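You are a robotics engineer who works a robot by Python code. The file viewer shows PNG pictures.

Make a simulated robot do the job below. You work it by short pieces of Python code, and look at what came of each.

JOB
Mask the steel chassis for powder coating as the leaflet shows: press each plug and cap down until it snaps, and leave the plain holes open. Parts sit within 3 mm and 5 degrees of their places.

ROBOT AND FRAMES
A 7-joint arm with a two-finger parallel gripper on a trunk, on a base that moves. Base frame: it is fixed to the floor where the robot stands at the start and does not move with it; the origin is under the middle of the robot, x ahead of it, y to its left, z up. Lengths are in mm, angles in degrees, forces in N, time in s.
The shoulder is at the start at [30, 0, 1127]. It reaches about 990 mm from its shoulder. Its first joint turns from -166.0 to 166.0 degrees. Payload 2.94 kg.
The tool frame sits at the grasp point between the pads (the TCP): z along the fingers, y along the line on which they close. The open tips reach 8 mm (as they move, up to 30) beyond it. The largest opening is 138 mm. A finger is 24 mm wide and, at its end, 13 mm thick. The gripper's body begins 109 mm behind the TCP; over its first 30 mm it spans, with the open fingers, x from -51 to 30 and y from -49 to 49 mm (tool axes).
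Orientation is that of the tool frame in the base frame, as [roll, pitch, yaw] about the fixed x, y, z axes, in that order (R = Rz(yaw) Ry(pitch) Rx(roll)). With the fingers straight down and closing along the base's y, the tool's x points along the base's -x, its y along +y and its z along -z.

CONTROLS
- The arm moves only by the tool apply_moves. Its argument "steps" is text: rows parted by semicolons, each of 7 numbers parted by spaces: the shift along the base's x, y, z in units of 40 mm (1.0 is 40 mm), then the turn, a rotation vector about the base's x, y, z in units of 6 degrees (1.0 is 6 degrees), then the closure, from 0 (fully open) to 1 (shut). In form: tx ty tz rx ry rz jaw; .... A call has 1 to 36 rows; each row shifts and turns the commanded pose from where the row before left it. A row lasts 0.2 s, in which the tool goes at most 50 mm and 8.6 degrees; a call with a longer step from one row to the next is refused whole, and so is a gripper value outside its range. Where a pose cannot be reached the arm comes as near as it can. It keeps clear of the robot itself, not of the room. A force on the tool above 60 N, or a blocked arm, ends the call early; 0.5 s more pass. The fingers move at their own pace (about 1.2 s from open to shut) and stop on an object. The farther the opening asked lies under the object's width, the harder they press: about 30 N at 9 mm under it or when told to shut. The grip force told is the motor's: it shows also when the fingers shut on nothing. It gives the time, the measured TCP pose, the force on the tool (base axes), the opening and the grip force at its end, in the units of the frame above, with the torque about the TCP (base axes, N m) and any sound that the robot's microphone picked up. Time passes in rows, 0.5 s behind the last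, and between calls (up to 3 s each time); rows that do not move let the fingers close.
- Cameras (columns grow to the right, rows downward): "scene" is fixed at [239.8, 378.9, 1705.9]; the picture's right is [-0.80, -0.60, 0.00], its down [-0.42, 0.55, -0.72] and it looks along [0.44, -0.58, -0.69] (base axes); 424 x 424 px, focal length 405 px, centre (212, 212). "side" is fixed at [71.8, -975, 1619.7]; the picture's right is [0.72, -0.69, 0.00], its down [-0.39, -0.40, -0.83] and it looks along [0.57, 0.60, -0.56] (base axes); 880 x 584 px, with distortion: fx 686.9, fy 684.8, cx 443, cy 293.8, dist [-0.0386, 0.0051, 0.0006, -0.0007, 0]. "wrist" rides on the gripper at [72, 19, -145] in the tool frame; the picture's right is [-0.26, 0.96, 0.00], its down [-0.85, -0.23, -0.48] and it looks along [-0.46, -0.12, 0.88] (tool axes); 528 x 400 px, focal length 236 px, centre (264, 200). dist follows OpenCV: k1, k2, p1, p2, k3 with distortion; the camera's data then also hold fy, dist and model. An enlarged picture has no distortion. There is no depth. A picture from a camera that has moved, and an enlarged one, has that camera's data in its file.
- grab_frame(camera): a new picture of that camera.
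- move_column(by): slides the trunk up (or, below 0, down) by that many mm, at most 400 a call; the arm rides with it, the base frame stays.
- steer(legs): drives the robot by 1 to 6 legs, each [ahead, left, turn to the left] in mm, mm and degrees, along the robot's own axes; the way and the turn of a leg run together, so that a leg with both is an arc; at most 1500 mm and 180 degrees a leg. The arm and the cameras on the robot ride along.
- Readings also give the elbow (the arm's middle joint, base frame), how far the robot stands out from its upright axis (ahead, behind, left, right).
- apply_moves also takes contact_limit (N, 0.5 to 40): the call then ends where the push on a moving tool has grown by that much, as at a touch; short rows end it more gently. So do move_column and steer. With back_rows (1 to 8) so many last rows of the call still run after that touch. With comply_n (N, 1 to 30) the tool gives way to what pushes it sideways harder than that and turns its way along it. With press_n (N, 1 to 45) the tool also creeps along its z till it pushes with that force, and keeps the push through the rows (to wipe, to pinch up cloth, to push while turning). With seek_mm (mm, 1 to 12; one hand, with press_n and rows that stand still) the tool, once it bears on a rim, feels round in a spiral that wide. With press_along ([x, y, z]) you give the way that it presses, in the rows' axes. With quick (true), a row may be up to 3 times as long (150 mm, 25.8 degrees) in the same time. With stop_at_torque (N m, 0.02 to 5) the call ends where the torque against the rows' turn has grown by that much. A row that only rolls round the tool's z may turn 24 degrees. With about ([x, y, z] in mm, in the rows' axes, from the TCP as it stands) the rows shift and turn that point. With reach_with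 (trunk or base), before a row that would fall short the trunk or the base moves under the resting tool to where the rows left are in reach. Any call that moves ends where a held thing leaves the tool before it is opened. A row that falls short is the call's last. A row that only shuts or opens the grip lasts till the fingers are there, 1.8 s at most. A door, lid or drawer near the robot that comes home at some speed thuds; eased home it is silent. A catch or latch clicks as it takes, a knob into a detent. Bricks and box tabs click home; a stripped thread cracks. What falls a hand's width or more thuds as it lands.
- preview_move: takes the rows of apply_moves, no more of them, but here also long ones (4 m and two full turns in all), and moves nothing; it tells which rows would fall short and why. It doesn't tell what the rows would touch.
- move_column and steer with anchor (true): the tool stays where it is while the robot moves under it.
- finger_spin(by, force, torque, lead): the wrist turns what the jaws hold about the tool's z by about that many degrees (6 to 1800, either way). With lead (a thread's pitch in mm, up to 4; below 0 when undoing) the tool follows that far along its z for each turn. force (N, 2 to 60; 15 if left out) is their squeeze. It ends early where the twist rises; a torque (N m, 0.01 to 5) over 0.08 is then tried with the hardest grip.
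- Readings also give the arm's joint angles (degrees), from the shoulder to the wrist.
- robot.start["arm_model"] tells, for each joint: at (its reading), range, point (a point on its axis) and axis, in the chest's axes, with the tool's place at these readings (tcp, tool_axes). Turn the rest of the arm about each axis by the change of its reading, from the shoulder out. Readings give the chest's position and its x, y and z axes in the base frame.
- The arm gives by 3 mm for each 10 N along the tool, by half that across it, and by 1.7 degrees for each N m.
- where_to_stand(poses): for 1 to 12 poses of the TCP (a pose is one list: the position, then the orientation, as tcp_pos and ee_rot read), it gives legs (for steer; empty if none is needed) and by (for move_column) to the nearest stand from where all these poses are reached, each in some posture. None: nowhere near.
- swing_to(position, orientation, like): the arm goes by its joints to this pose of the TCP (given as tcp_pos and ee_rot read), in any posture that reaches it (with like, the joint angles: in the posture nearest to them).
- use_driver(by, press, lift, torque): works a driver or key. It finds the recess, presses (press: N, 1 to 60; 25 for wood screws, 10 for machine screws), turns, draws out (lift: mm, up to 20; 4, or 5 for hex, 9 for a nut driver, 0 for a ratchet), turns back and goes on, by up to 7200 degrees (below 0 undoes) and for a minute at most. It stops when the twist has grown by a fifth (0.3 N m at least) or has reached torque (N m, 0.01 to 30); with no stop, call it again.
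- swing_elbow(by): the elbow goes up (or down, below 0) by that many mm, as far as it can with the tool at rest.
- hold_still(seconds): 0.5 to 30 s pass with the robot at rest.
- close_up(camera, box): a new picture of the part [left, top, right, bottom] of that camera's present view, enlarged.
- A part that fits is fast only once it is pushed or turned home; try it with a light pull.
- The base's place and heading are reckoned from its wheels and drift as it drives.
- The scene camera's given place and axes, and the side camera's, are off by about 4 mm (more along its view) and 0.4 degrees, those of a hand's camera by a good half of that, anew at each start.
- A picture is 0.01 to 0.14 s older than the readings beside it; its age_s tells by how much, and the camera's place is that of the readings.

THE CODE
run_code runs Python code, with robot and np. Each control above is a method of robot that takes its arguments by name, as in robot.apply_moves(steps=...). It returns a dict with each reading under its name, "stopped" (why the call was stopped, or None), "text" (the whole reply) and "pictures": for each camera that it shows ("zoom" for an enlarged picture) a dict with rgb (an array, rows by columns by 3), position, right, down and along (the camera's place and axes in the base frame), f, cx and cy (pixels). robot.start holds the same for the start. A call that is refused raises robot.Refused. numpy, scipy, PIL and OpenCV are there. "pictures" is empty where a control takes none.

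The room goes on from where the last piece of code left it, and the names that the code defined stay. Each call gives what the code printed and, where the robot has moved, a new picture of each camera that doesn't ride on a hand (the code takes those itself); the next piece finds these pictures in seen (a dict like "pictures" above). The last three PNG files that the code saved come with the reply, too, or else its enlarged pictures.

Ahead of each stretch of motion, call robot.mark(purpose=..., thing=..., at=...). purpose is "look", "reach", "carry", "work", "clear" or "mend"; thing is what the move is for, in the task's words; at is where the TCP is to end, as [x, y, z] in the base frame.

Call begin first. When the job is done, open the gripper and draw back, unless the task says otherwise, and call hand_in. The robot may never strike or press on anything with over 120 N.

Request:
begin()

```text
The code runs in /workdir/runs/start0.
clock: 0.0
tcp_pos: [162.4, -295.5, 1136.4]
ee_rot: [-180.0, 0.0, -180.0]
ft_force: [0.1, -0.4, 0.3]
ft_torque: [0.01, -0.02, 0.03]
opening: 138.0
gripper_force: 0.0
joint angles: [9.4, -13.5, -48.5, 117.1, -10.6, 72.3, -53.8]
elbow: [-30.0, -15.2, 1482.6]
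trunk travel left (down, up): [-347.0, 106.0]
robot x, y, heading: [-2.0, -0.3, -0.2]
stands out: [283.0, 283.0, 283.0, 389.0]
chest position: [0.2, 0.2, 1127.1]
chest axes: [[1.0, 0.0, 0.0], [0.0, 1.0, 0.0], [0.0, 0.0, 1.0]]
at 0 s; pictures: scene, side
```

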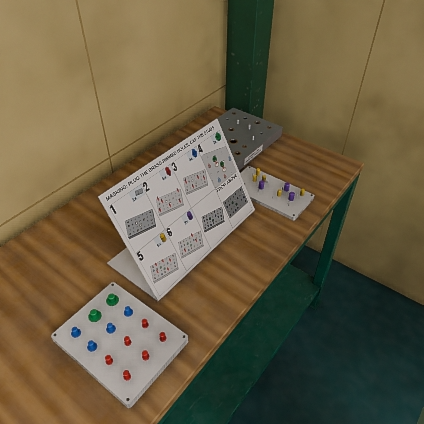

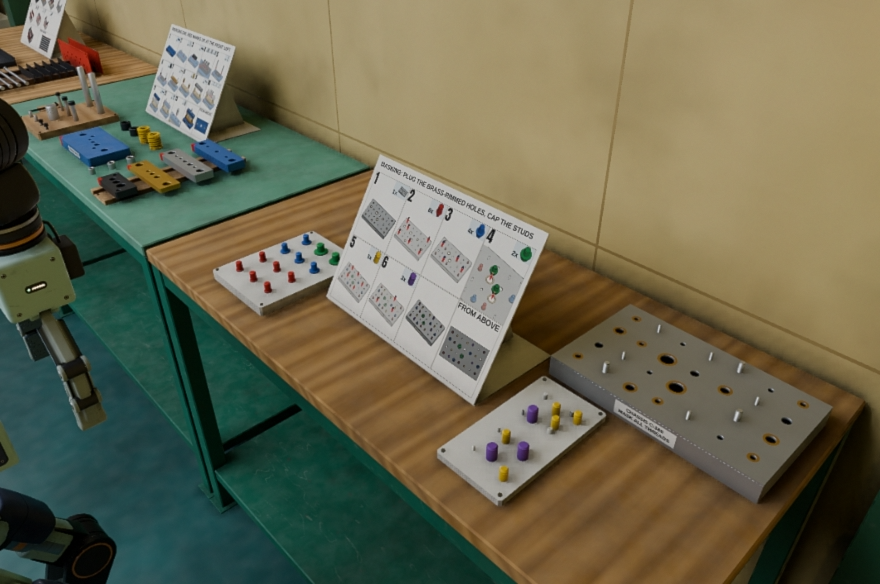

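```python
from PIL import Image
import json
print({k:v for k,v in robot.start.items() if k not in('pictures','text')})
def save(p,name): Image.fromarray(np.asarray(p['rgb']).astype(np.uint8)).save(name)
r=robot.close_up(camera='side',box=[320,140,560,410]); print(r['text']); z=r['pictures']['zoom']; print({k:v for k,v in z.items() if k!='rgb'}, z['rgb'].shape); save(z,'a.png')
r=robot.close_up(camera='scene',box=[90,110,270,300]); z=r['pictures']['zoom']; save(z,'b.png')
r=robot.close_up(camera='side',box=[540,290,840,510]); z=r['pictures']['zoom']; save(z,'c.png')
```

```text
{'stopped': None, 'clock': 0.0, 'tcp_pos': [162.4, -295.5, 1136.4], 'ee_rot': [-180.0, 0.0, -180.0], 'ft_force': [0.1, -0.4, 0.3], 'ft_torque': [0.01, -0.02, 0.03], 'opening': 138.0, 'gripper_force': 0.0, 'joint angles': [9.4, -13.5, -48.5, 117.1, -10.6, 72.3, -53.8], 'elbow': [-30.0, -15.2, 1482.6], 'trunk travel left (down, up)': [-347.0, 106.0], 'robot x, y, heading': [-2.0, -0.3, -0.2], 'stands out': [283.0, 283.0, 283.0, 389.0], 'chest position': [0.2, 0.2, 1127.1], 'chest axes': [[1.0, 0.0, 0.0], [0.0, 1.0, 0.0], [0.0, 0.0, 1.0]], 'arm_model': {'at': [9.45, -13.52, -48.46, 117.09, -10.58, 72.25, -53.84], 'range': [[-164.0, 164.0], [-84.0, 118.0], [-147.0, 147.0], [2.0, 147.0], [-164.0, 164.0], [-115.0, 115.0], [-172.0, 172.0]], 'point': [[30.0, 0.0, -140.0], [30.0, 0.0, 0.0], [5.1, 4.1, 105.0], [-35.5, -15.1, 355.3], [28.4, -113.2, 353.2], [162.2, -296.2, 280.7], [162.2, -296.2, 210.7]], 'axis': [[0.0, 0.0, -1.0], [0.1642, 0.9864, 0.0], [-0.2306, 0.0384, 0.9723], [0.8267, 0.5347, 0.175], [0.5619, -0.769, -0.3047], [0.8075, 0.5899, 0.0001], [0.0002, 0.0, -1.0]], 'slides': [False, False, False, False, False, False, False], 'tcp': [162.2, -296.2, 8.7], 'tool_axes': [[-1.0, 0.0001, -0.0002], [0.0001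, 1.0, 0.0], [0.0002, 0.0, -1.0]]}}
2.14 times; it has an f, cx and cy of its own
{'position': array([  71.8, -975. , 1619.7]), 'right': array([ 0.7217, -0.6922,  0.    ]), 'down': array([-0.3873, -0.4038, -0.8288]), 'along': array([ 0.5737,  0.5982, -0.5595]), 'f': 1467.2, 'cx': 446.2, 'cy': 330.7, 'age_s': 0.088} (580, 880, 3)
at 0 s; pictures: a.png, b.png, c.png
```

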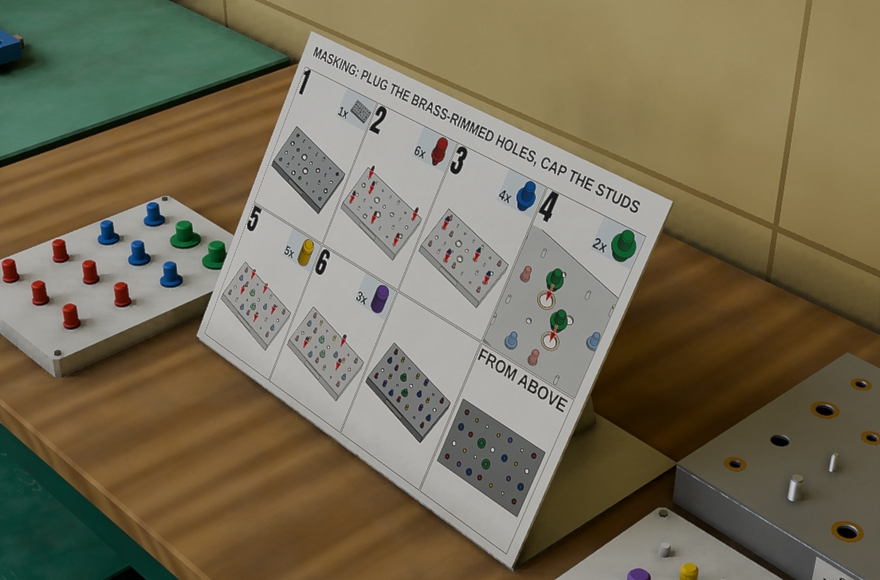

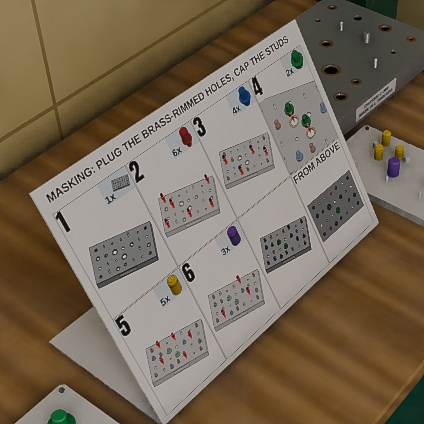

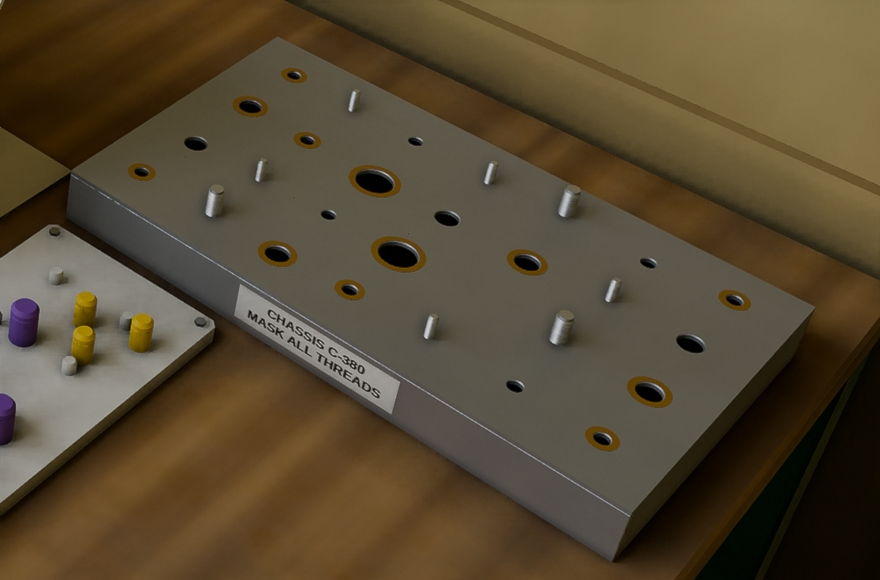

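```python
Z={}
def zoom(cam,box,name=None):
    r=robot.close_up(camera=cam,box=list(box)); z=r['pictures']['zoom']
    if name: save(z,name+'.png'); Z[name]=z
    return z
zoom('side',[205,222,355,322],'trayA_s')
zoom('side',[430,370,620,510],'trayB_s')
zoom('scene',[45,270,195,420],'trayA_c')
```

```text
at 0 s; pictures: trayA_s.png, trayB_s.png, trayA_c.png
```

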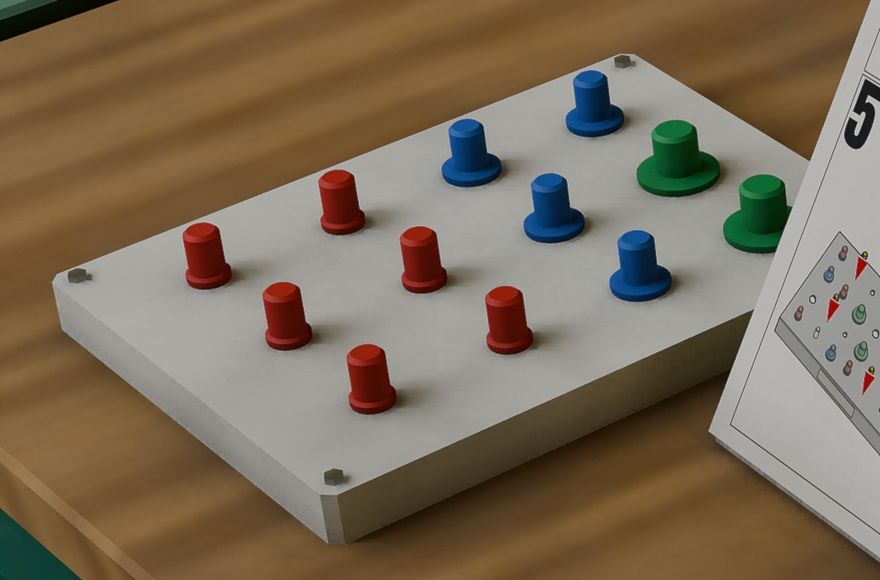

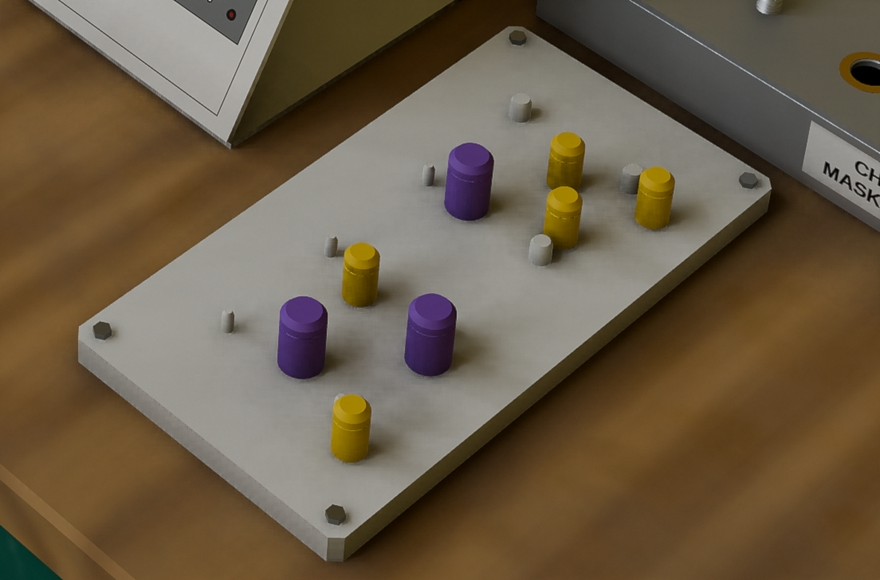

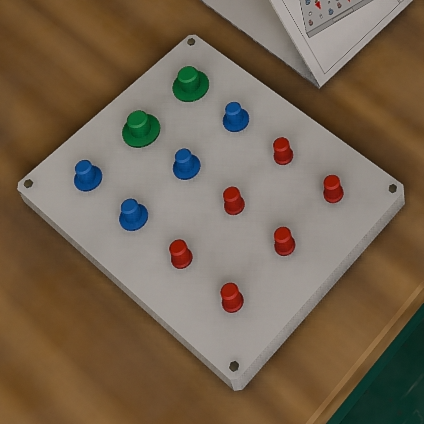

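```python
zoom('side',[355,160,495,280],'l1')
zoom('side',[325,230,465,350],'l2')
zoom('side',[410,280,530,390],'l3')
```

```text
at 0 s; pictures: l1.png, l2.png, l3.png
```

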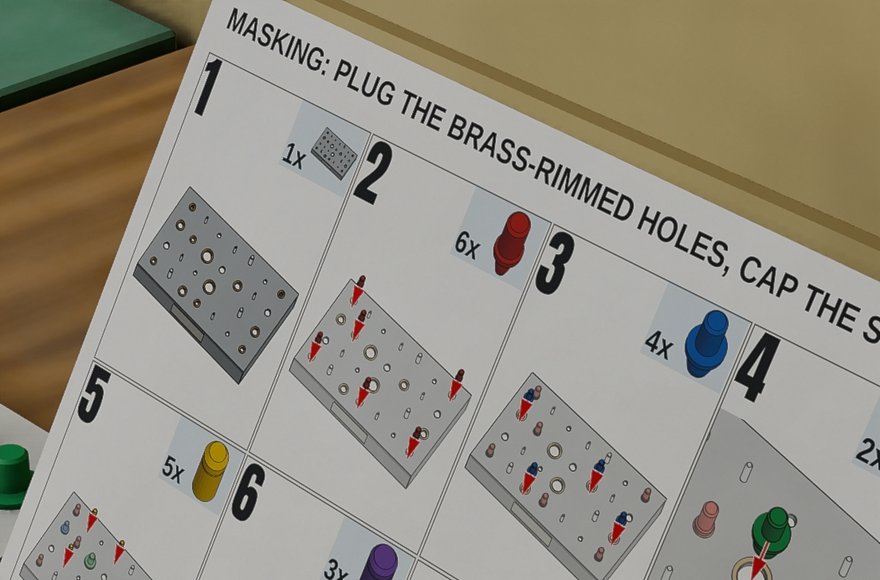

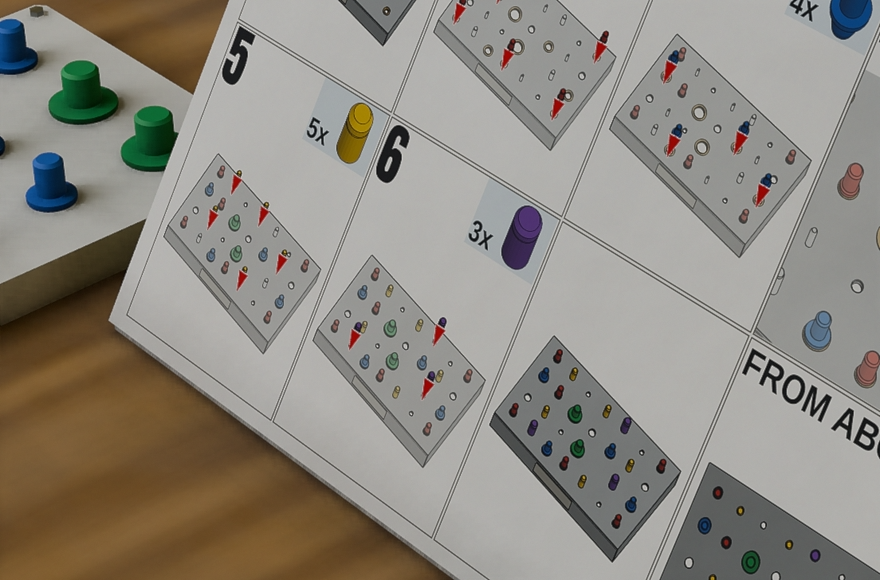

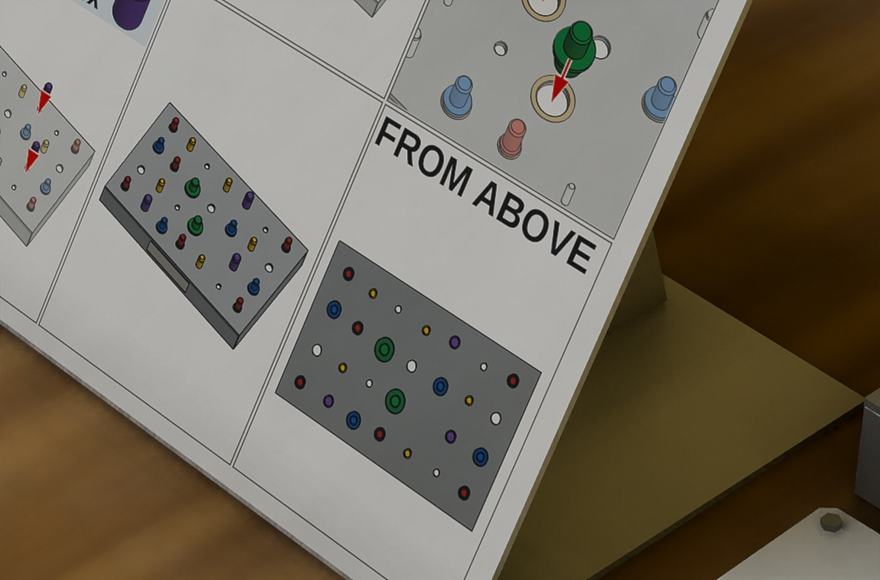

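```python
zoom('scene',[215,100,290,175],'ch_c')
zoom('scene',[240,152,320,232],'trayB_c')
zoom('side',[540,290,840,510],'ch_s')
for n in ['ch_c','trayB_c']:
    Image.open(n+'.png').resize((848,848),Image.LANCZOS).save(n+'_x2.png')
w=robot.grab_frame(camera='wrist')['pictures']['wrist']; save(w,'w.png'); print({k:v for k,v in w.items() if k!='rgb'})
for n,z in Z.items(): print(n,{k:v for k,v in z.items() if k!='rgb'})
```

```text
{'position': array([  90.7, -276.1, 1281.4]), 'right': array([2.631e-01, 9.647e-01, 6.000e-04]), 'down': array([ 0.8481, -0.2315,  0.4766]), 'along': array([ 0.46  , -0.1249, -0.8791]), 'f': 236.4, 'cx': 264.0, 'cy': 200.0, 'age_s': 0.032}
trayA_s {'position': array([  71.8, -975. , 1619.7]), 'right': array([ 0.7217, -0.6922,  0.    ]), 'down': array([-0.3873, -0.4038, -0.8288]), 'along': array([ 0.5737,  0.5982, -0.5595]), 'f': 3955.4, 'cx': 1381.6, 'cy': 417.0, 'age_s': 0.088}
trayB_s {'position': array([  71.8, -975. , 1619.7]), 'right': array([ 0.7217, -0.6922,  0.    ]), 'down': array([-0.3873, -0.4038, -0.8288]), 'along': array([ 0.5737,  0.5982, -0.5595]), 'f': 2812.3, 'cx': 101.6, 'cy': -313.0, 'age_s': 0.088}
trayA_c {'position': array([ 239.8,  378.9, 1705.9]), 'right': array([-0.7974, -0.6035,  0.    ]), 'down': array([-0.4173,  0.5513, -0.7224]), 'along': array([ 0.436 , -0.576 , -0.6915]), 'f': 1143.9, 'cx': 472.1, 'cy': -163.9, 'age_s': 0.066}
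l1 {'position': array([  71.8, -975. , 1619.7]), 'right': array([ 0.7217, -0.6922,  0.    ]), 'down': array([-0.3873, -0.4038, -0.8288]), 'along': array([ 0.5737,  0.5982, -0.5595]), 'f': 3304.3, 'cx': 526.6, 'cy': 646.9, 'age_s': 0.088}
l2 {'position': array([  71.8, -975. , 1619.7]), 'right': array([ 0.7217, -0.6922,  0.    ]), 'down': array([-0.3873, -0.4038, -0.8288]), 'along': array([ 0.5737,  0.5982, -0.5595]), 'f': 3306.6, 'cx': 671.2, 'cy': 308.6, 'age_s': 0.088}
l3 {'position': array([  71.8, -975. , 1619.7]), 'right': array([ 0.7217, -0.6922,  0.    ]), 'down': array([-0.3873, -0.4038, -0.8288]), 'along': array([ 0.5737,  0.5982, -0.5595]), 'f': 3607.4, 'cx': 297.7, 'cy': 72.8, 'age_s': 0.088}
ch_c {'position': array([ 239.8,  378.9, 1705.9]), 'right': array([-0.7974, -0.6035,  0.    ]), 'down': array([-0.4173,  0.5513, -0.7224]), 'along': array([ 0.436 , -0.576 , -0.6915]), 'f': 2287.8, 'cx': -17.0, 'cy': 633.2, 'age_s': 0.066}
trayB_c {'position': array([ 239.8,  378.9, 1705.9]), 'right': array([-0.7974, -0.6035,  0.    ]), 'down': array([-0.4173,  0.5513, -0.7224]), 'along': array([ 0.436 , -0.576 , -0.6915]), 'f': 2144.8, 'cx': -148.4, 'cy': 318.0, 'age_s': 0.066}
ch_s {'position': array([  71.8, -975. , 1619.7]), 'right': array([ 0.7217, -0.6922,  0.    ]), 'down': array([-0.3873, -0.4038, -0.8288]), 'along': array([ 0.5737,  0.5982, -0.5595]), 'f': 1777.0, 'cx': -208.3, 'cy': 10.2, 'age_s': 0.088}
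at 0 s; pictures: ch_c_x2.png, trayB_c_x2.png, w.png
```

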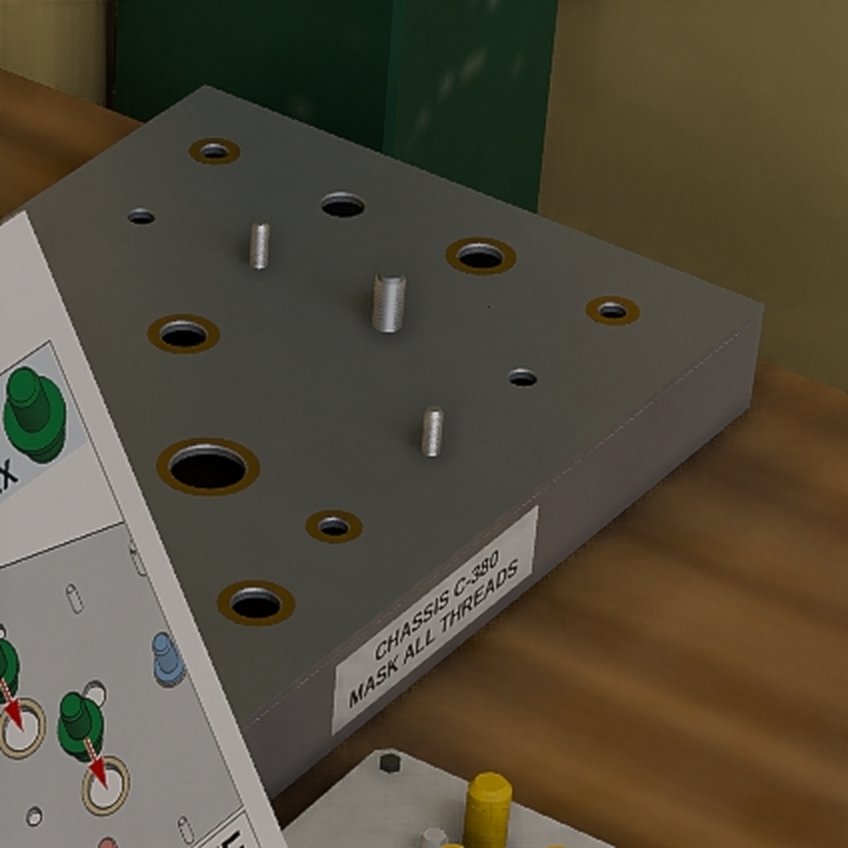

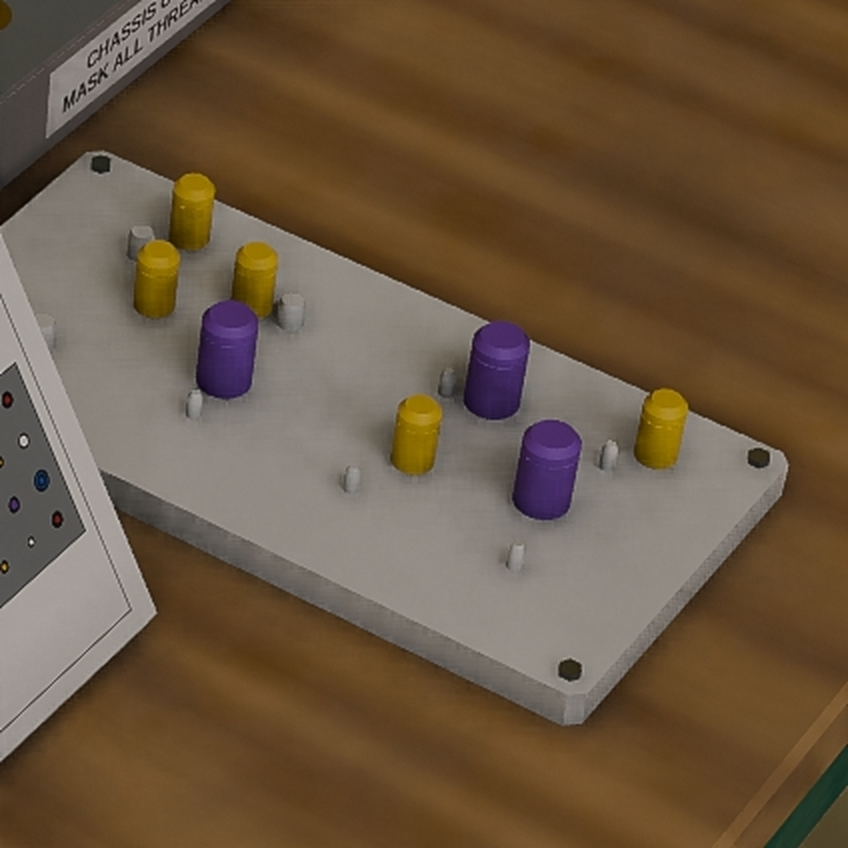

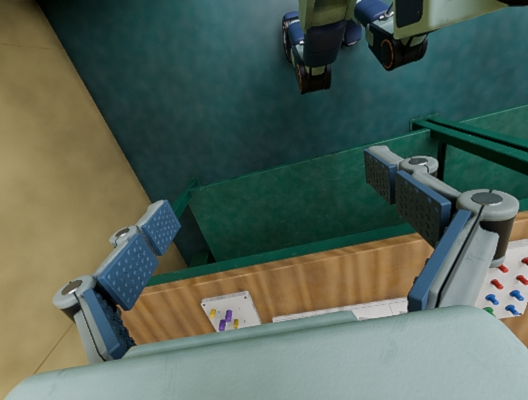

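```python
np.set_printoptions(precision=2,suppress=True,linewidth=160)
def ray(p,u,v):
    d=np.array(p['along'])+np.array(p['right'])*(u-p['cx'])/p['f']+np.array(p['down'])*(v-p['cy'])/p['f']
    return np.array(p['position'],float),d/np.linalg.norm(d)
def proj(p,X):
    d=np.asarray(X,float)-np.array(p['position']); z=d@np.array(p['along'])
    return np.stack([p['cx']+p['f']*(d@np.array(p['right']))/z,p['cy']+p['f']*(d@np.array(p['down']))/z],-1)
def tri(rs):
    A=np.zeros((3,3));b=np.zeros(3)
    for o,d in rs:
        M=np.eye(3)-np.outer(d,d);A+=M;b+=M@o
    X=np.linalg.solve(A,b)
    return X,[round(float(np.linalg.norm(np.cross(X-o,d))),2) for o,d in rs]
def onz(p,u,v,z):
    o,d=ray(p,u,v); return o+d*(z-o[2])/d[2]
A={'sNL':((77,274),(233,366)),'sNR':((333,476),(392,188)),'sFL':((623,61),(28,184)),
'r1':((201,229),(231,288)),'r2':((281,288),(284,232)),'r3':((366,351),(333,181)),'r4':((337,176),(178,246)),'r5':((418,233),(232,192)),'r6':((505,293),(282,143)),
'b1':((467,126),(129,205)),'b2':((549,180),(184,155)),'b3':((637,237),(234,108)),'b4':((590,77),(83,166)),'g1':((674,129),(137,119)),'g2':((763,184),(188,74))}
for k,(a,b) in A.items(): print(k,*tri([ray(Z['trayA_s'],*a),ray(Z['trayA_c'],*b)]))
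B={'sNL':((102,329),(570,668)),'sNR':((335,513),(759,457)),'sFR':((748,180),(101,163)),
'y1':((352,403),(665,398)),'y2':((362,251),(419,404)),'y3':((564,195),(256,250)),'y4':((567,140),(158,249)),'y5':((657,176),(194,182)),
'p1':((303,308),(552,432)),'p2':((432,305),(500,333)),'p3':((471,153),(230,313))}
for k,(a,b) in B.items(): print(k,*tri([ray(Z['trayB_s'],*a),ray(Z['trayB_c'],b[0]/2,b[1]/2)]))
C={'cFR':((814,308),(206,85)),'cNR':((630,514),(764,305)),'cNRb':((615,561),(750,408)),'rFR':((734,300),(214,151)),'rNR':((602,438),(613,311)),'bR':((649,391),(481,256)),'bM':((527,262),(184,333)),'gN':((398,254),(208,466)),'rN':((349,290),(334,526)),'bN':((277,253),(256,603)),
'stud':((564,315),(390,273)),'st2':((432,316),(433,409))}
for k,(a,b) in C.items(): print(k,*tri([ray(Z['ch_s'],*a),ray(Z['ch_c'],b[0]/2,b[1]/2)]))
```

```text
sNL [571.37 220.6  867.78] [2.61, 2.61]
sNR [570.11  45.81 868.  ] [2.8, 2.8]
sFL [806.21 219.28 866.41] [2.97, 2.97]
r1 [604.94 186.02 887.74] [2.49, 2.49]
r2 [604.45 131.11 887.96] [2.37, 2.37]
r3 [604.23  76.63 887.21] [1.97, 1.97]
r4 [660.76 187.   886.51] [2.5, 2.5]
r5 [660.  131.4 887.1] [2.66, 2.66]
r6 [659.75  76.3  886.71] [2.25, 2.25]
b1 [716.22 186.92 885.78] [2.74, 2.74]
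b2 [714.93 131.45 886.29] [2.31, 2.31]
b3 [714.86  76.34 886.15] [2.11, 2.11]
b4 [771.08 186.75 885.85] [3.01, 3.01]
g1 [770.6  131.92 885.67] [2.62, 2.62]
g2 [770.21  76.24 885.7 ] [2.41, 2.41]
sNL [ 566.95 -461.45  860.37] [2.44, 2.44]
sNR [ 566.21 -575.41  860.23] [2.29, 2.29]
sFR [ 800.75 -576.97  859.3 ] [3.12, 3.12]
y1 [ 592.05 -558.72  880.98] [2.61, 2.61]
y2 [ 648.56 -512.88  880.52] [2.77, 2.77]
y3 [ 724.79 -545.38  880.37] [3.15, 3.15]
y4 [ 748.99 -527.62  880.35] [3.18, 3.18]
y5 [ 758.33 -562.92  879.98] [3.22, 3.22]
p1 [ 608.99 -520.12  885.45] [2.73, 2.73]
p2 [ 643.26 -550.45  885.25] [2.9, 2.9]
p3 [ 712.66 -510.01  885.02] [2.83, 2.83]
cFR [1050.55 -835.66  884.76] [3.9, 3.9]
cNR [ 820.66 -829.6   884.9 ] [3.49, 3.49]
cNRb [ 821.93 -830.53  845.41] [2.0, 2.0]
rFR [1022.31 -799.98  885.11] [3.67, 3.67]
rNR [ 858.78 -795.64  885.75] [2.88, 2.88]
bR [ 911.74 -797.88  885.75] [3.1, 3.1]
bM [ 963.55 -698.43  885.67] [3.44, 3.44]
gN [ 913.03 -639.97  885.63] [3.4, 3.4]
rN [ 862.84 -636.57  885.71] [3.35, 3.35]
bN [ 859.18 -588.21  885.99] [3.07, 3.07]
stud [ 913.04 -742.36  905.34] [3.58, 3.58]
st2 [ 861.38 -688.83  901.65] [3.47, 3.47]
at 0 s; pictures: none, as the robot has not moved
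```

```python
zoom('side',[0,0,880,584],'S'); zoom('scene',[0,0,424,424],'C')
Image.open('C.png').resize((1272,1272),Image.LANCZOS).save('C3.png')
Image.open('S.png').resize((1760,1160),Image.LANCZOS).save('S2.png')
Image.open('w.png').resize((1584,1200),Image.LANCZOS).save('w3.png')
for ps in ([[1022,-800,900,180,0,180]],[[1022,-800,900,180,0,180],[1030,-480,900,180,0,180]],[[1022,-800,900,180,0,180],[1030,-480,900,180,0,180],[590,-550,875,180,0,180]],[[1022,-800,900,180,0,180],[605,76,880,180,0,180]],[[860,-480,900,180,0,180],[771,187,880,180,0,180]],[[771,187,880,180,0,180]]):
    r=robot.where_to_stand(poses=ps); print(r['text'])
```

```text
legs: None
by: None
legs: None
by: None
legs: None
by: None
legs: None
by: None
legs: None
by: None
legs: [[150.0, 150.0, 0.0]]
by: 0.0
at 0 s; pictures: scene, side, C3.png, S2.png, w3.png
```

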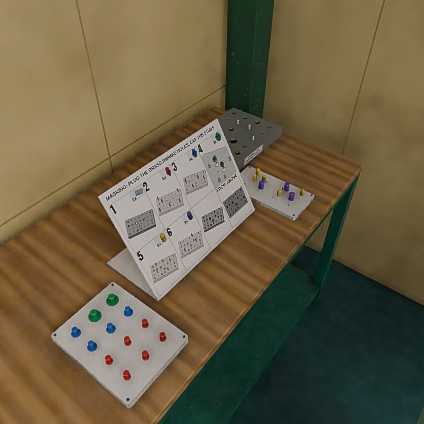

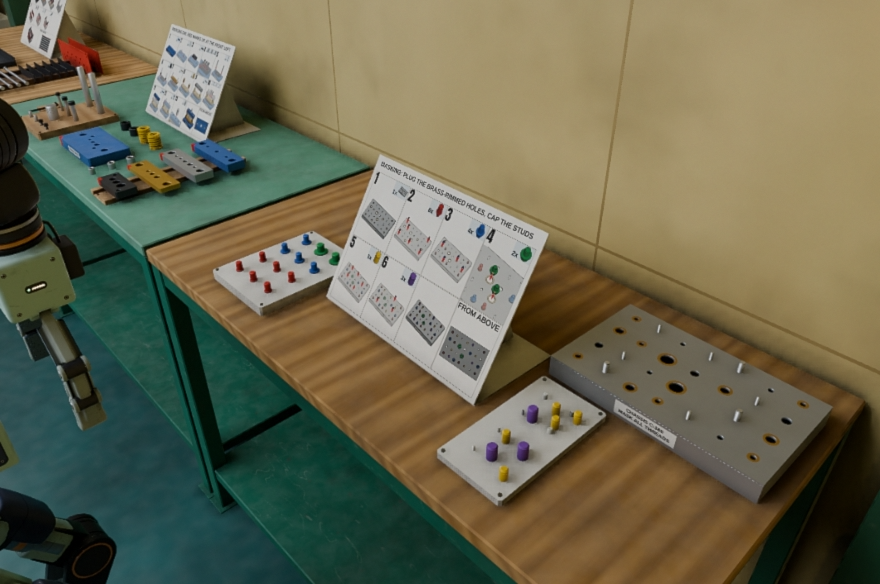

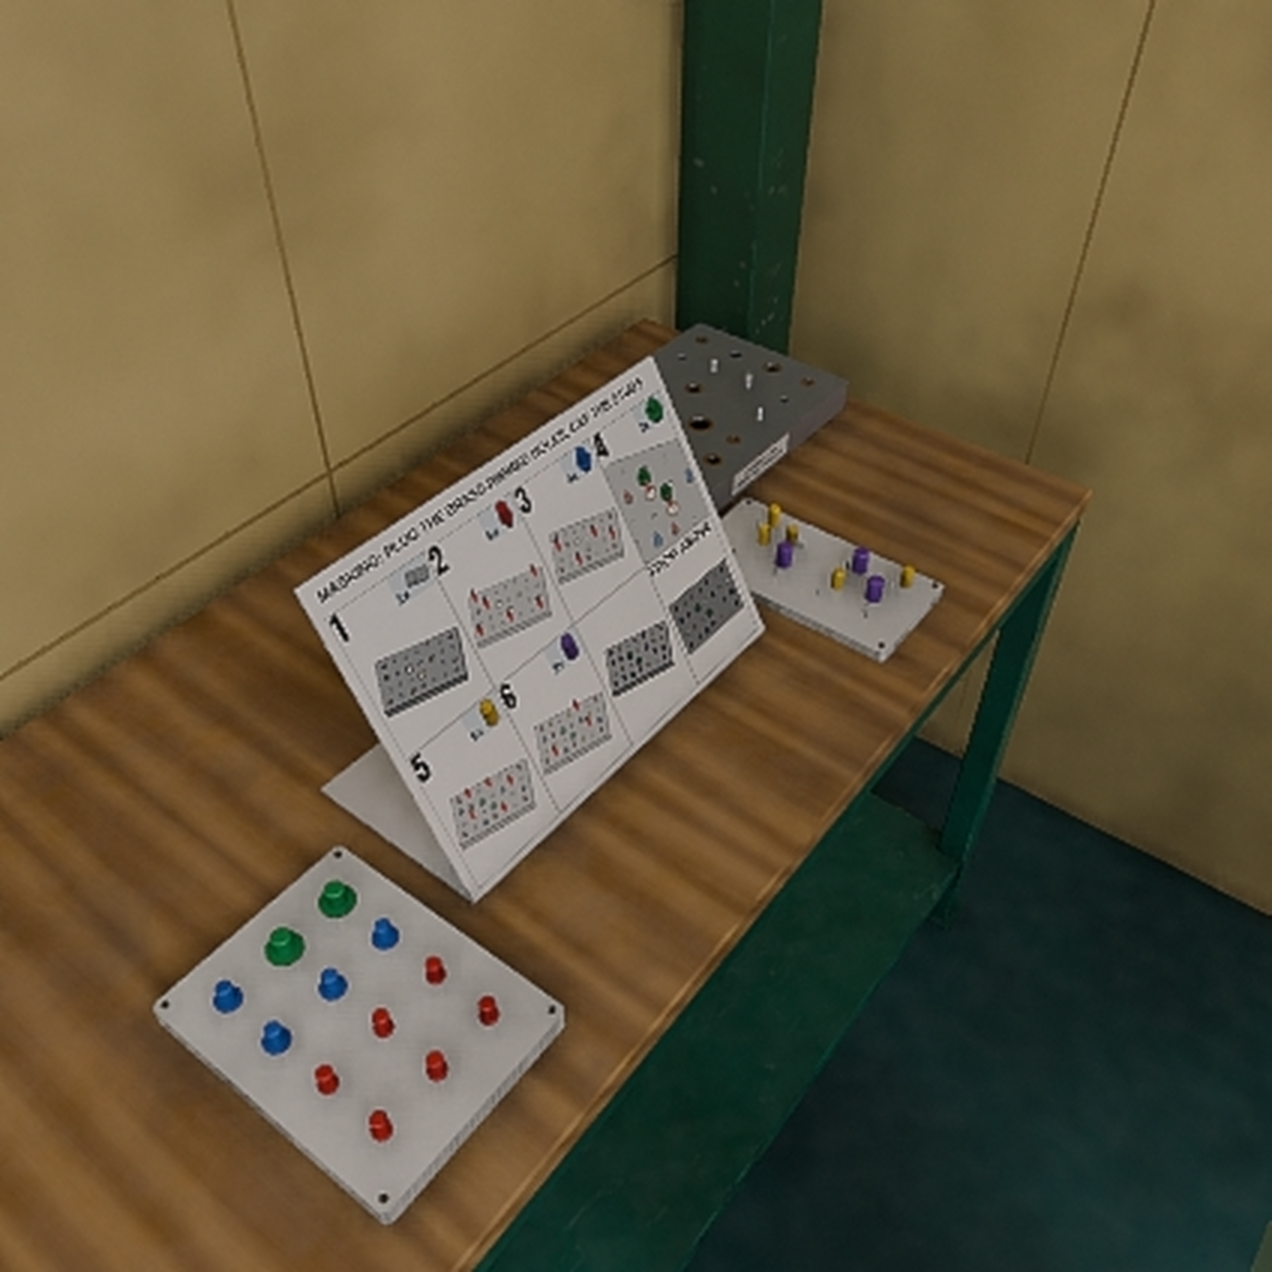

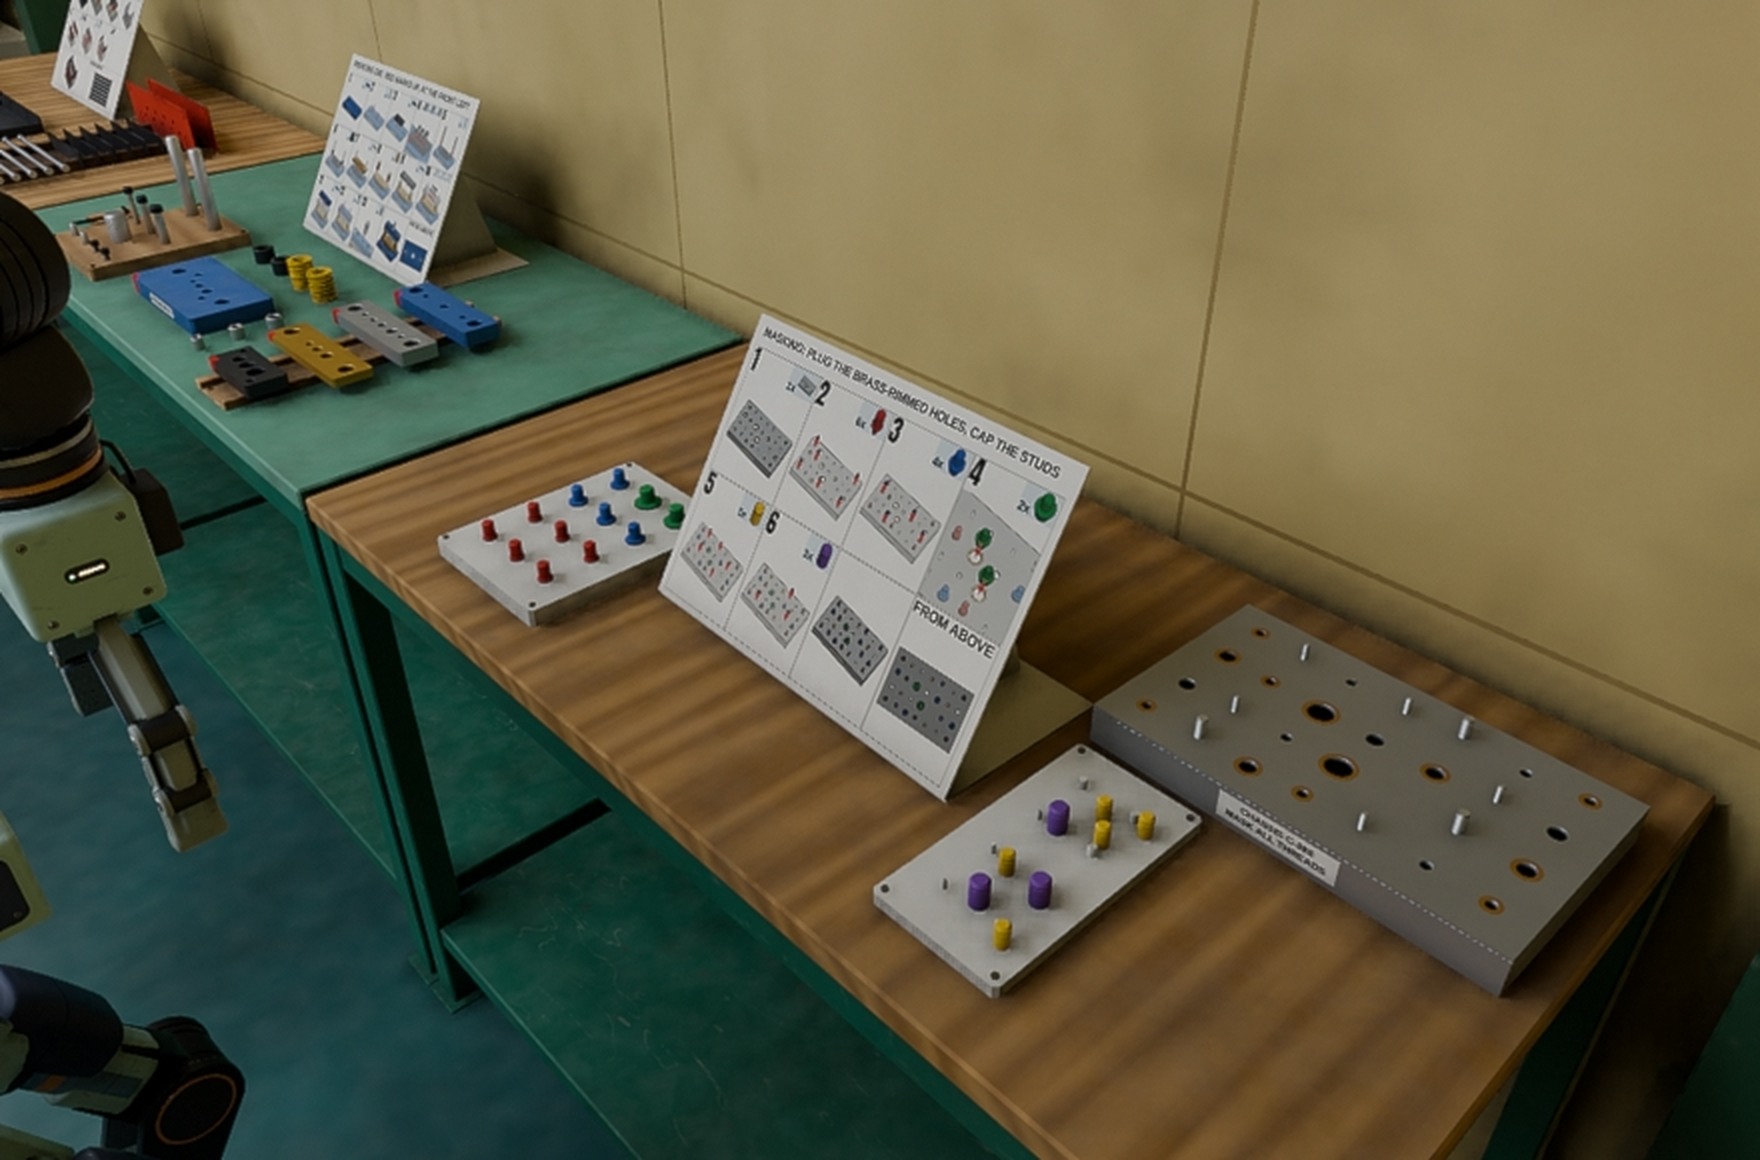

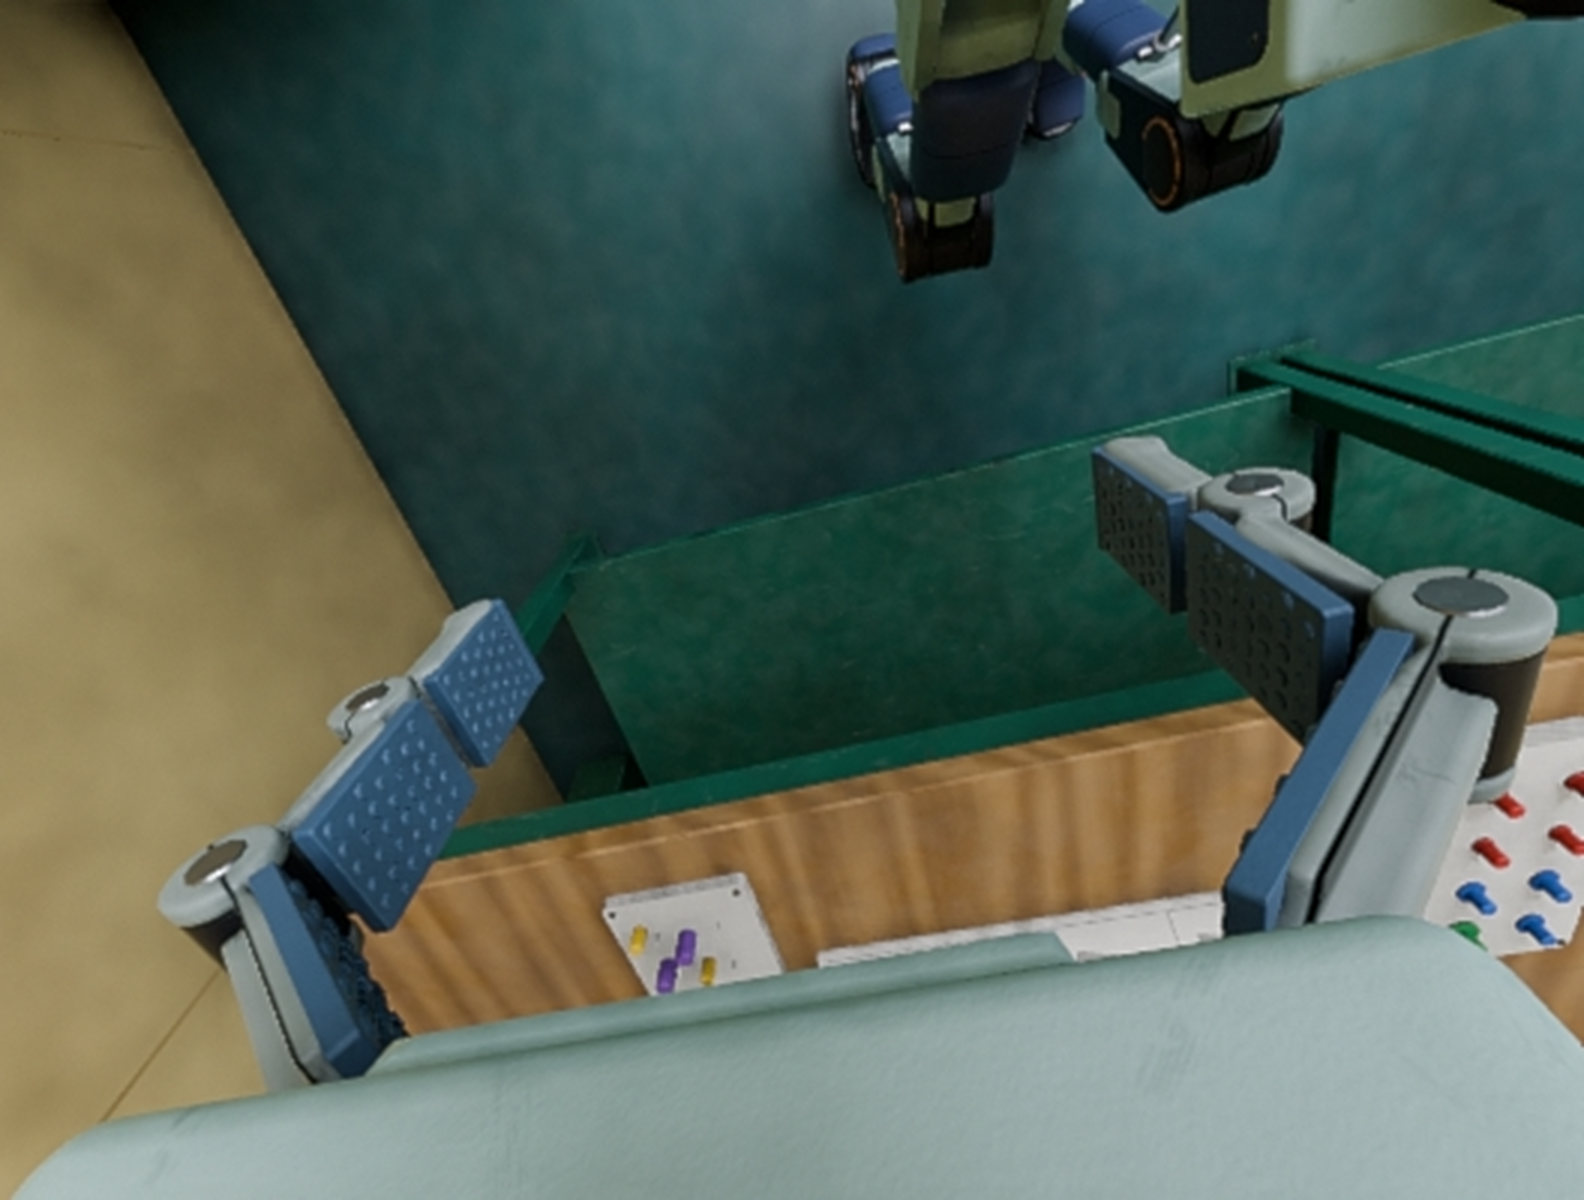

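```python
S=Z['S'];Cc=Z['C']
def s2(u,v): return ray(S,u/2,v/2)
def c3(u,v): return ray(Cc,u/3,v/3)
def w3(u,v): return ray(w,u/3,v/3)
print('leaf TL',tri([s2(762,315),c3(296,589)]))
print('leaf TR',tri([s2(1089,466),c3(653,357)]))
print('leaf BL',tri([s2(659,592),c3(474,902)]))
print('leaf BR',tri([s2(946,798),c3(765,631)]))
print('leaf base back',onz(S,1091/2,703/2,847),onz(Cc,321/3,790/3,847))
print('table front',onz(S,308/2,498/2,846),onz(Cc,1091/3,490/3,846),onz(Cc,460/3,1270/3,846),onz(S,1714/2,795/2,846))
print('shelf NL',tri([s2(441,931),w3(1290,390)]))
print('shelf NR',tri([c3(955,868),w3(570,570)]))
print('foot NL',onz(S,452/2,1012/2,0),onz(w,1230/3,357/3,0),'foot NR',onz(Cc,948/3,928/3,0),onz(w,590/3,535/3,0))
print('wall right',onz(Cc,1271/3,915/3,0),onz(Cc,1000/3,780/3,0),onz(w,110/3,0,0))
print('knees',onz(w,945/3,275/3,450),onz(w,1200/3,205/3,450), tri([s2(240,1080),w3(1180,205)]),tri([s2(240,1080),w3(905,275)]))
for x,y in [(800,-300),(850,-300),(900,-300),(950,-300),(1000,-300),(1030,-300),(1030,0),(900,0),(950,0),(1000,0),(860,-480),(860,-640),(860,-800),(950,-640),(1030,-480)]:
    r=robot.where_to_stand(poses=[[x,y,900,180,0,180]]); print(x,y,r['legs'],r['by'])
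```

```text
leaf TL (array([ 840.24,   -2.99, 1110.72]), [3.85, 3.85])
leaf TR (array([ 825.91, -422.58, 1112.37]), [1.47, 1.47])
leaf BL (array([690.68,   2.14, 848.42]), [3.73, 3.73])
leaf BR (array([ 677.46, -418.35,  851.  ]), [0.57, 0.57])
leaf base back [ 866.52 -420.2   847.  ] [886.83  -4.41 847.  ]
table front [509.67 439.98 846.  ] [ 506.24 -856.23  846.  ] [508.28 217.48 846.  ] [1150.24 -860.19  846.  ]
shelf NL (array([525.83, 419.92, 131.4 ]), [8.45, 8.45])
shelf NR (array([ 514.43, -793.92,  161.82]), [1.86, 1.86])
foot NL [492.58 385.07   0.  ] [498.84 400.51   0.  ] foot NR [ 497.53 -801.09   -0.  ] [ 517.39 -801.54   -0.  ]
wall right [   86.71 -1142.88     0.  ] [  563.42 -1139.04    -0.  ] [ -419.23 -1131.85     0.  ]
knees [ 187.76 -132.68  450.  ] [191.7 130.1 450. ] (array([189.57, 140.59, 383.8 ]), [4.33, 4.33]) (array([ 146.1 , -213.82,  775.47]), [3.17, 3.17])
800 -300 [[150.0, -225.0, 0.0]] 0.0
850 -300 [[150.0, -225.0, 0.0]] 0.0
900 -300 None None
950 -300 None None
1000 -300 None None
1030 -300 None None
1030 0 None None
900 0 None None
950 0 None None
1000 0 None None
860 -480 None None
860 -640 None None
860 -800 None None
950 -640 None None
1030 -480 None None
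at 0 s; pictures: scene, side
```

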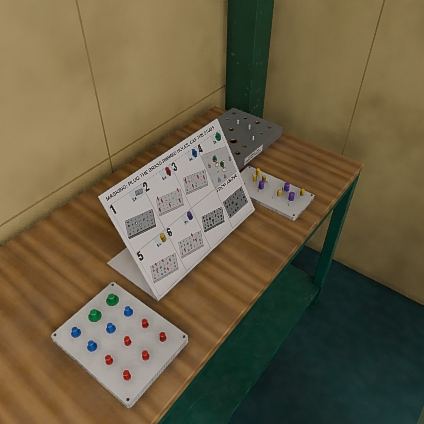

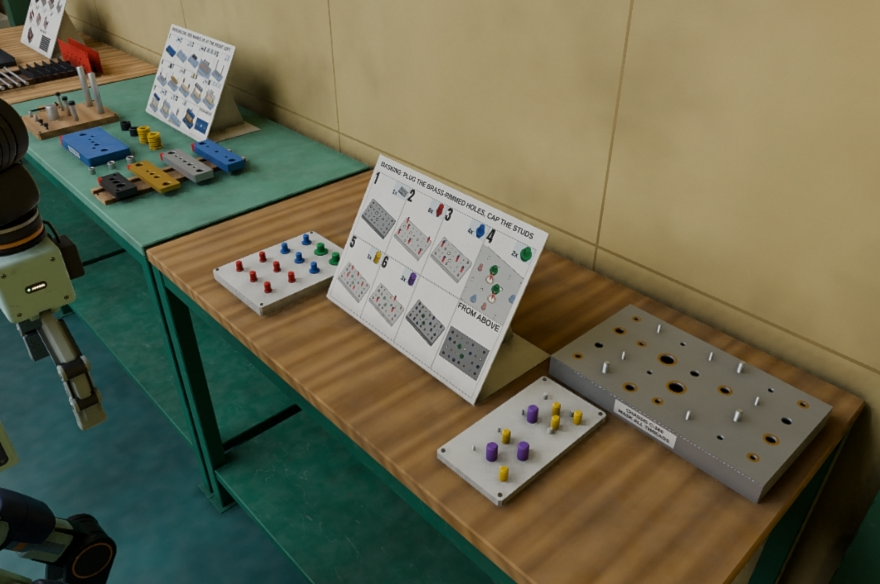

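```python
import cv2
from scipy import ndimage as ndi, optimize as opt
from scipy.spatial.transform import Rotation as Rot
side0=robot.start['pictures']['side']; scene0=robot.start['pictures']['scene']
print({k:v for k,v in side0.items() if k!='rgb'})
def rawpix(p,X):
    d=np.asarray(X,float)-np.array(p['position']); z=d@np.array(p['along']); x=d@np.array(p['right'])/z; y=d@np.array(p['down'])/z
    if 'dist' in p:
        k1,k2,p1,p2,k3=p['dist']; r2=x*x+y*y; g=1+k1*r2+k2*r2*r2+k3*r2**3
        x,y=x*g+2*p1*x*y+p2*(r2+2*x*x), y*g+p1*(r2+2*y*y)+2*p2*x*y
    return np.array([p['cx']+p['f']*x,p['cy']+p.get('fy',p['f'])*y])
SZ={'side':(880,584),'scene':(424,424),'wrist':(528,400)}
def zoom_at(cam,X,k=6,name=None,ref=None):
    ref=ref or {'side':side0,'scene':scene0}[cam]
    u,v=rawpix(ref,X); W,H=SZ[cam]; a,b=W/k/2,H/k/2
    u=min(max(u,a),W-a); v=min(max(v,b),H-b)
    return zoom(cam,[float(u-a),float(v-b),float(u+a),float(v+b)],name)
ZC=885.5
chp={'R_FL':(294,75),'R_ML':(307,140),'R_NL':(141,172),'R_NM':(349,290),'R_FR':(734,300),'R_NR':(602,438),
'B_L':(250,106),'B_N':(277,253),'B_M':(527,262),'B_R':(649,391),'G_F':(374,181),'G_N':(398,254)}
H0={k:onz(Z['ch_s'],*v,ZC) for k,v in chp.items()}
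def samp(img,uv):
    return ndi.map_coordinates(img,[uv[...,1]-0.5,uv[...,0]-0.5],order=1,mode='constant',cval=np.nan)
def brass(p):
    a=np.asarray(p['rgb'],float); return (a[...,0]-a[...,2])
def ring_edges(p,c,R,span=2.0,n=72,img=None,thr=18):
    img=brass(p) if img is None else img
    img=ndi.gaussian_filter(img,0.7)
    out=[]
    rs=np.linspace(R-span,R+span,81)
    for t in np.linspace(0,2*np.pi,n,endpoint=False):
        P=c+np.outer(rs,[np.cos(t),np.sin(t),0]); uv=proj(p,P); s=samp(img,uv)
        if np.isnan(s).any(): continue
        lo=np.median(s[-8:]); i0=int(np.argmax(s)); hi=s[i0]
        if hi-lo<thr: continue
        hi=np.median(s[s>lo+0.8*(hi-lo)])
        m=(hi+lo)/2
        j=np.where((s[i0:-1]>=m)&(s[i0+1:]<m))[0]
        if not len(j): continue
        j=j[0]+i0; f=(s[j]-m)/(s[j]-s[j+1]); out.append(uv[j]*(1-f)+uv[j+1]*f)
    return np.array(out)
def fit_ring(p,c,R,span=2.5,fixR=False):
    c=np.array(c,float)
    for it in range(3):
        e=ring_edges(p,c,R,span if it==0 else 1.5)
        if len(e)<12: return None
        P=np.array([onz(p,*q,c[2])[:2] for q in e])
        s=opt.least_squares(lambda x:np.linalg.norm(P-x[:2],axis=1)-(R if fixR else x[2]),[c[0],c[1],R],loss='soft_l1',f_scale=0.1)
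        c[:2]=s.x[:2]
        if not fixR: R=s.x[2]
    return c,R,len(e),float(np.median(np.abs(s.fun)))
RR={'R':7.5,'B':10.5,'G':14.5}
SV={}; Hs={}
for k,c in H0.items():
    p=zoom_at('side',c,6); SV[k]=p
    o=fit_ring(p,c,RR[k[0]]); Hs[k]=o[0]; print(k,o)
save(SV['G_N'],'a.png'); save(SV['R_ML'],'b.png'); save(SV['B_M'],'c.png')
```

```text
{'position': array([  71.8, -975. , 1619.7]), 'right': array([ 0.72, -0.69,  0.  ]), 'down': array([-0.39, -0.4 , -0.83]), 'along': array([ 0.57,  0.6 , -0.56]), 'f': 686.9, 'cx': 443.0, 'cy': 293.8, 'fy': 684.8, 'dist': array([-0.04,  0.01,  0.  , -0.  ,  0.  ]), 'model': 'radial', 'age_s': 0.088}
R_FL (array([1022.12, -492.43,  885.5 ]), np.float64(8.896780963607663), 72, 0.018721378209400008)
R_ML (array([ 965.51, -539.57,  885.5 ]), np.float64(8.893074272357174), 72, 0.015687044716629295)
R_NL (array([ 858.84, -483.32,  885.5 ]), np.float64(8.902560649617708), 72, 0.013106669374353785)
R_NM (array([ 858.66, -637.35,  885.5 ]), np.float64(8.901024806784033), 72, 0.01684573428270575)
R_FR (array([1016.04, -800.61,  885.5 ]), np.float64(8.885026926543585), 72, 0.016692094289264325)
R_NR (array([ 854.61, -796.14,  885.5 ]), np.float64(8.90220433815949), 72, 0.01582412276336953)
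B_L (array([ 969.79, -491.77,  885.5 ]), np.float64(11.870820392165868), 72, 0.02461026825548096)
B_N (array([ 855.07, -589.22,  885.5 ]), np.float64(11.866053242860433), 72, 0.02214436644462303)
B_M (array([ 958.25, -699.17,  885.5 ]), np.float64(11.861474869977135), 72, 0.024986613648915856)
B_R (array([ 907.  , -798.59,  885.5 ]), np.float64(11.859898923680367), 72, 0.028957721972161288)
G_F (array([ 960.15, -593.3 ,  885.5 ]), np.float64(16.31280771860409), 72, 0.03625885598342826)
G_N (array([ 908.16, -640.8 ,  885.5 ]), np.float64(16.32337646909206), 72, 0.03536636941002236)
at 0 s; pictures: a.png, b.png, c.png
```

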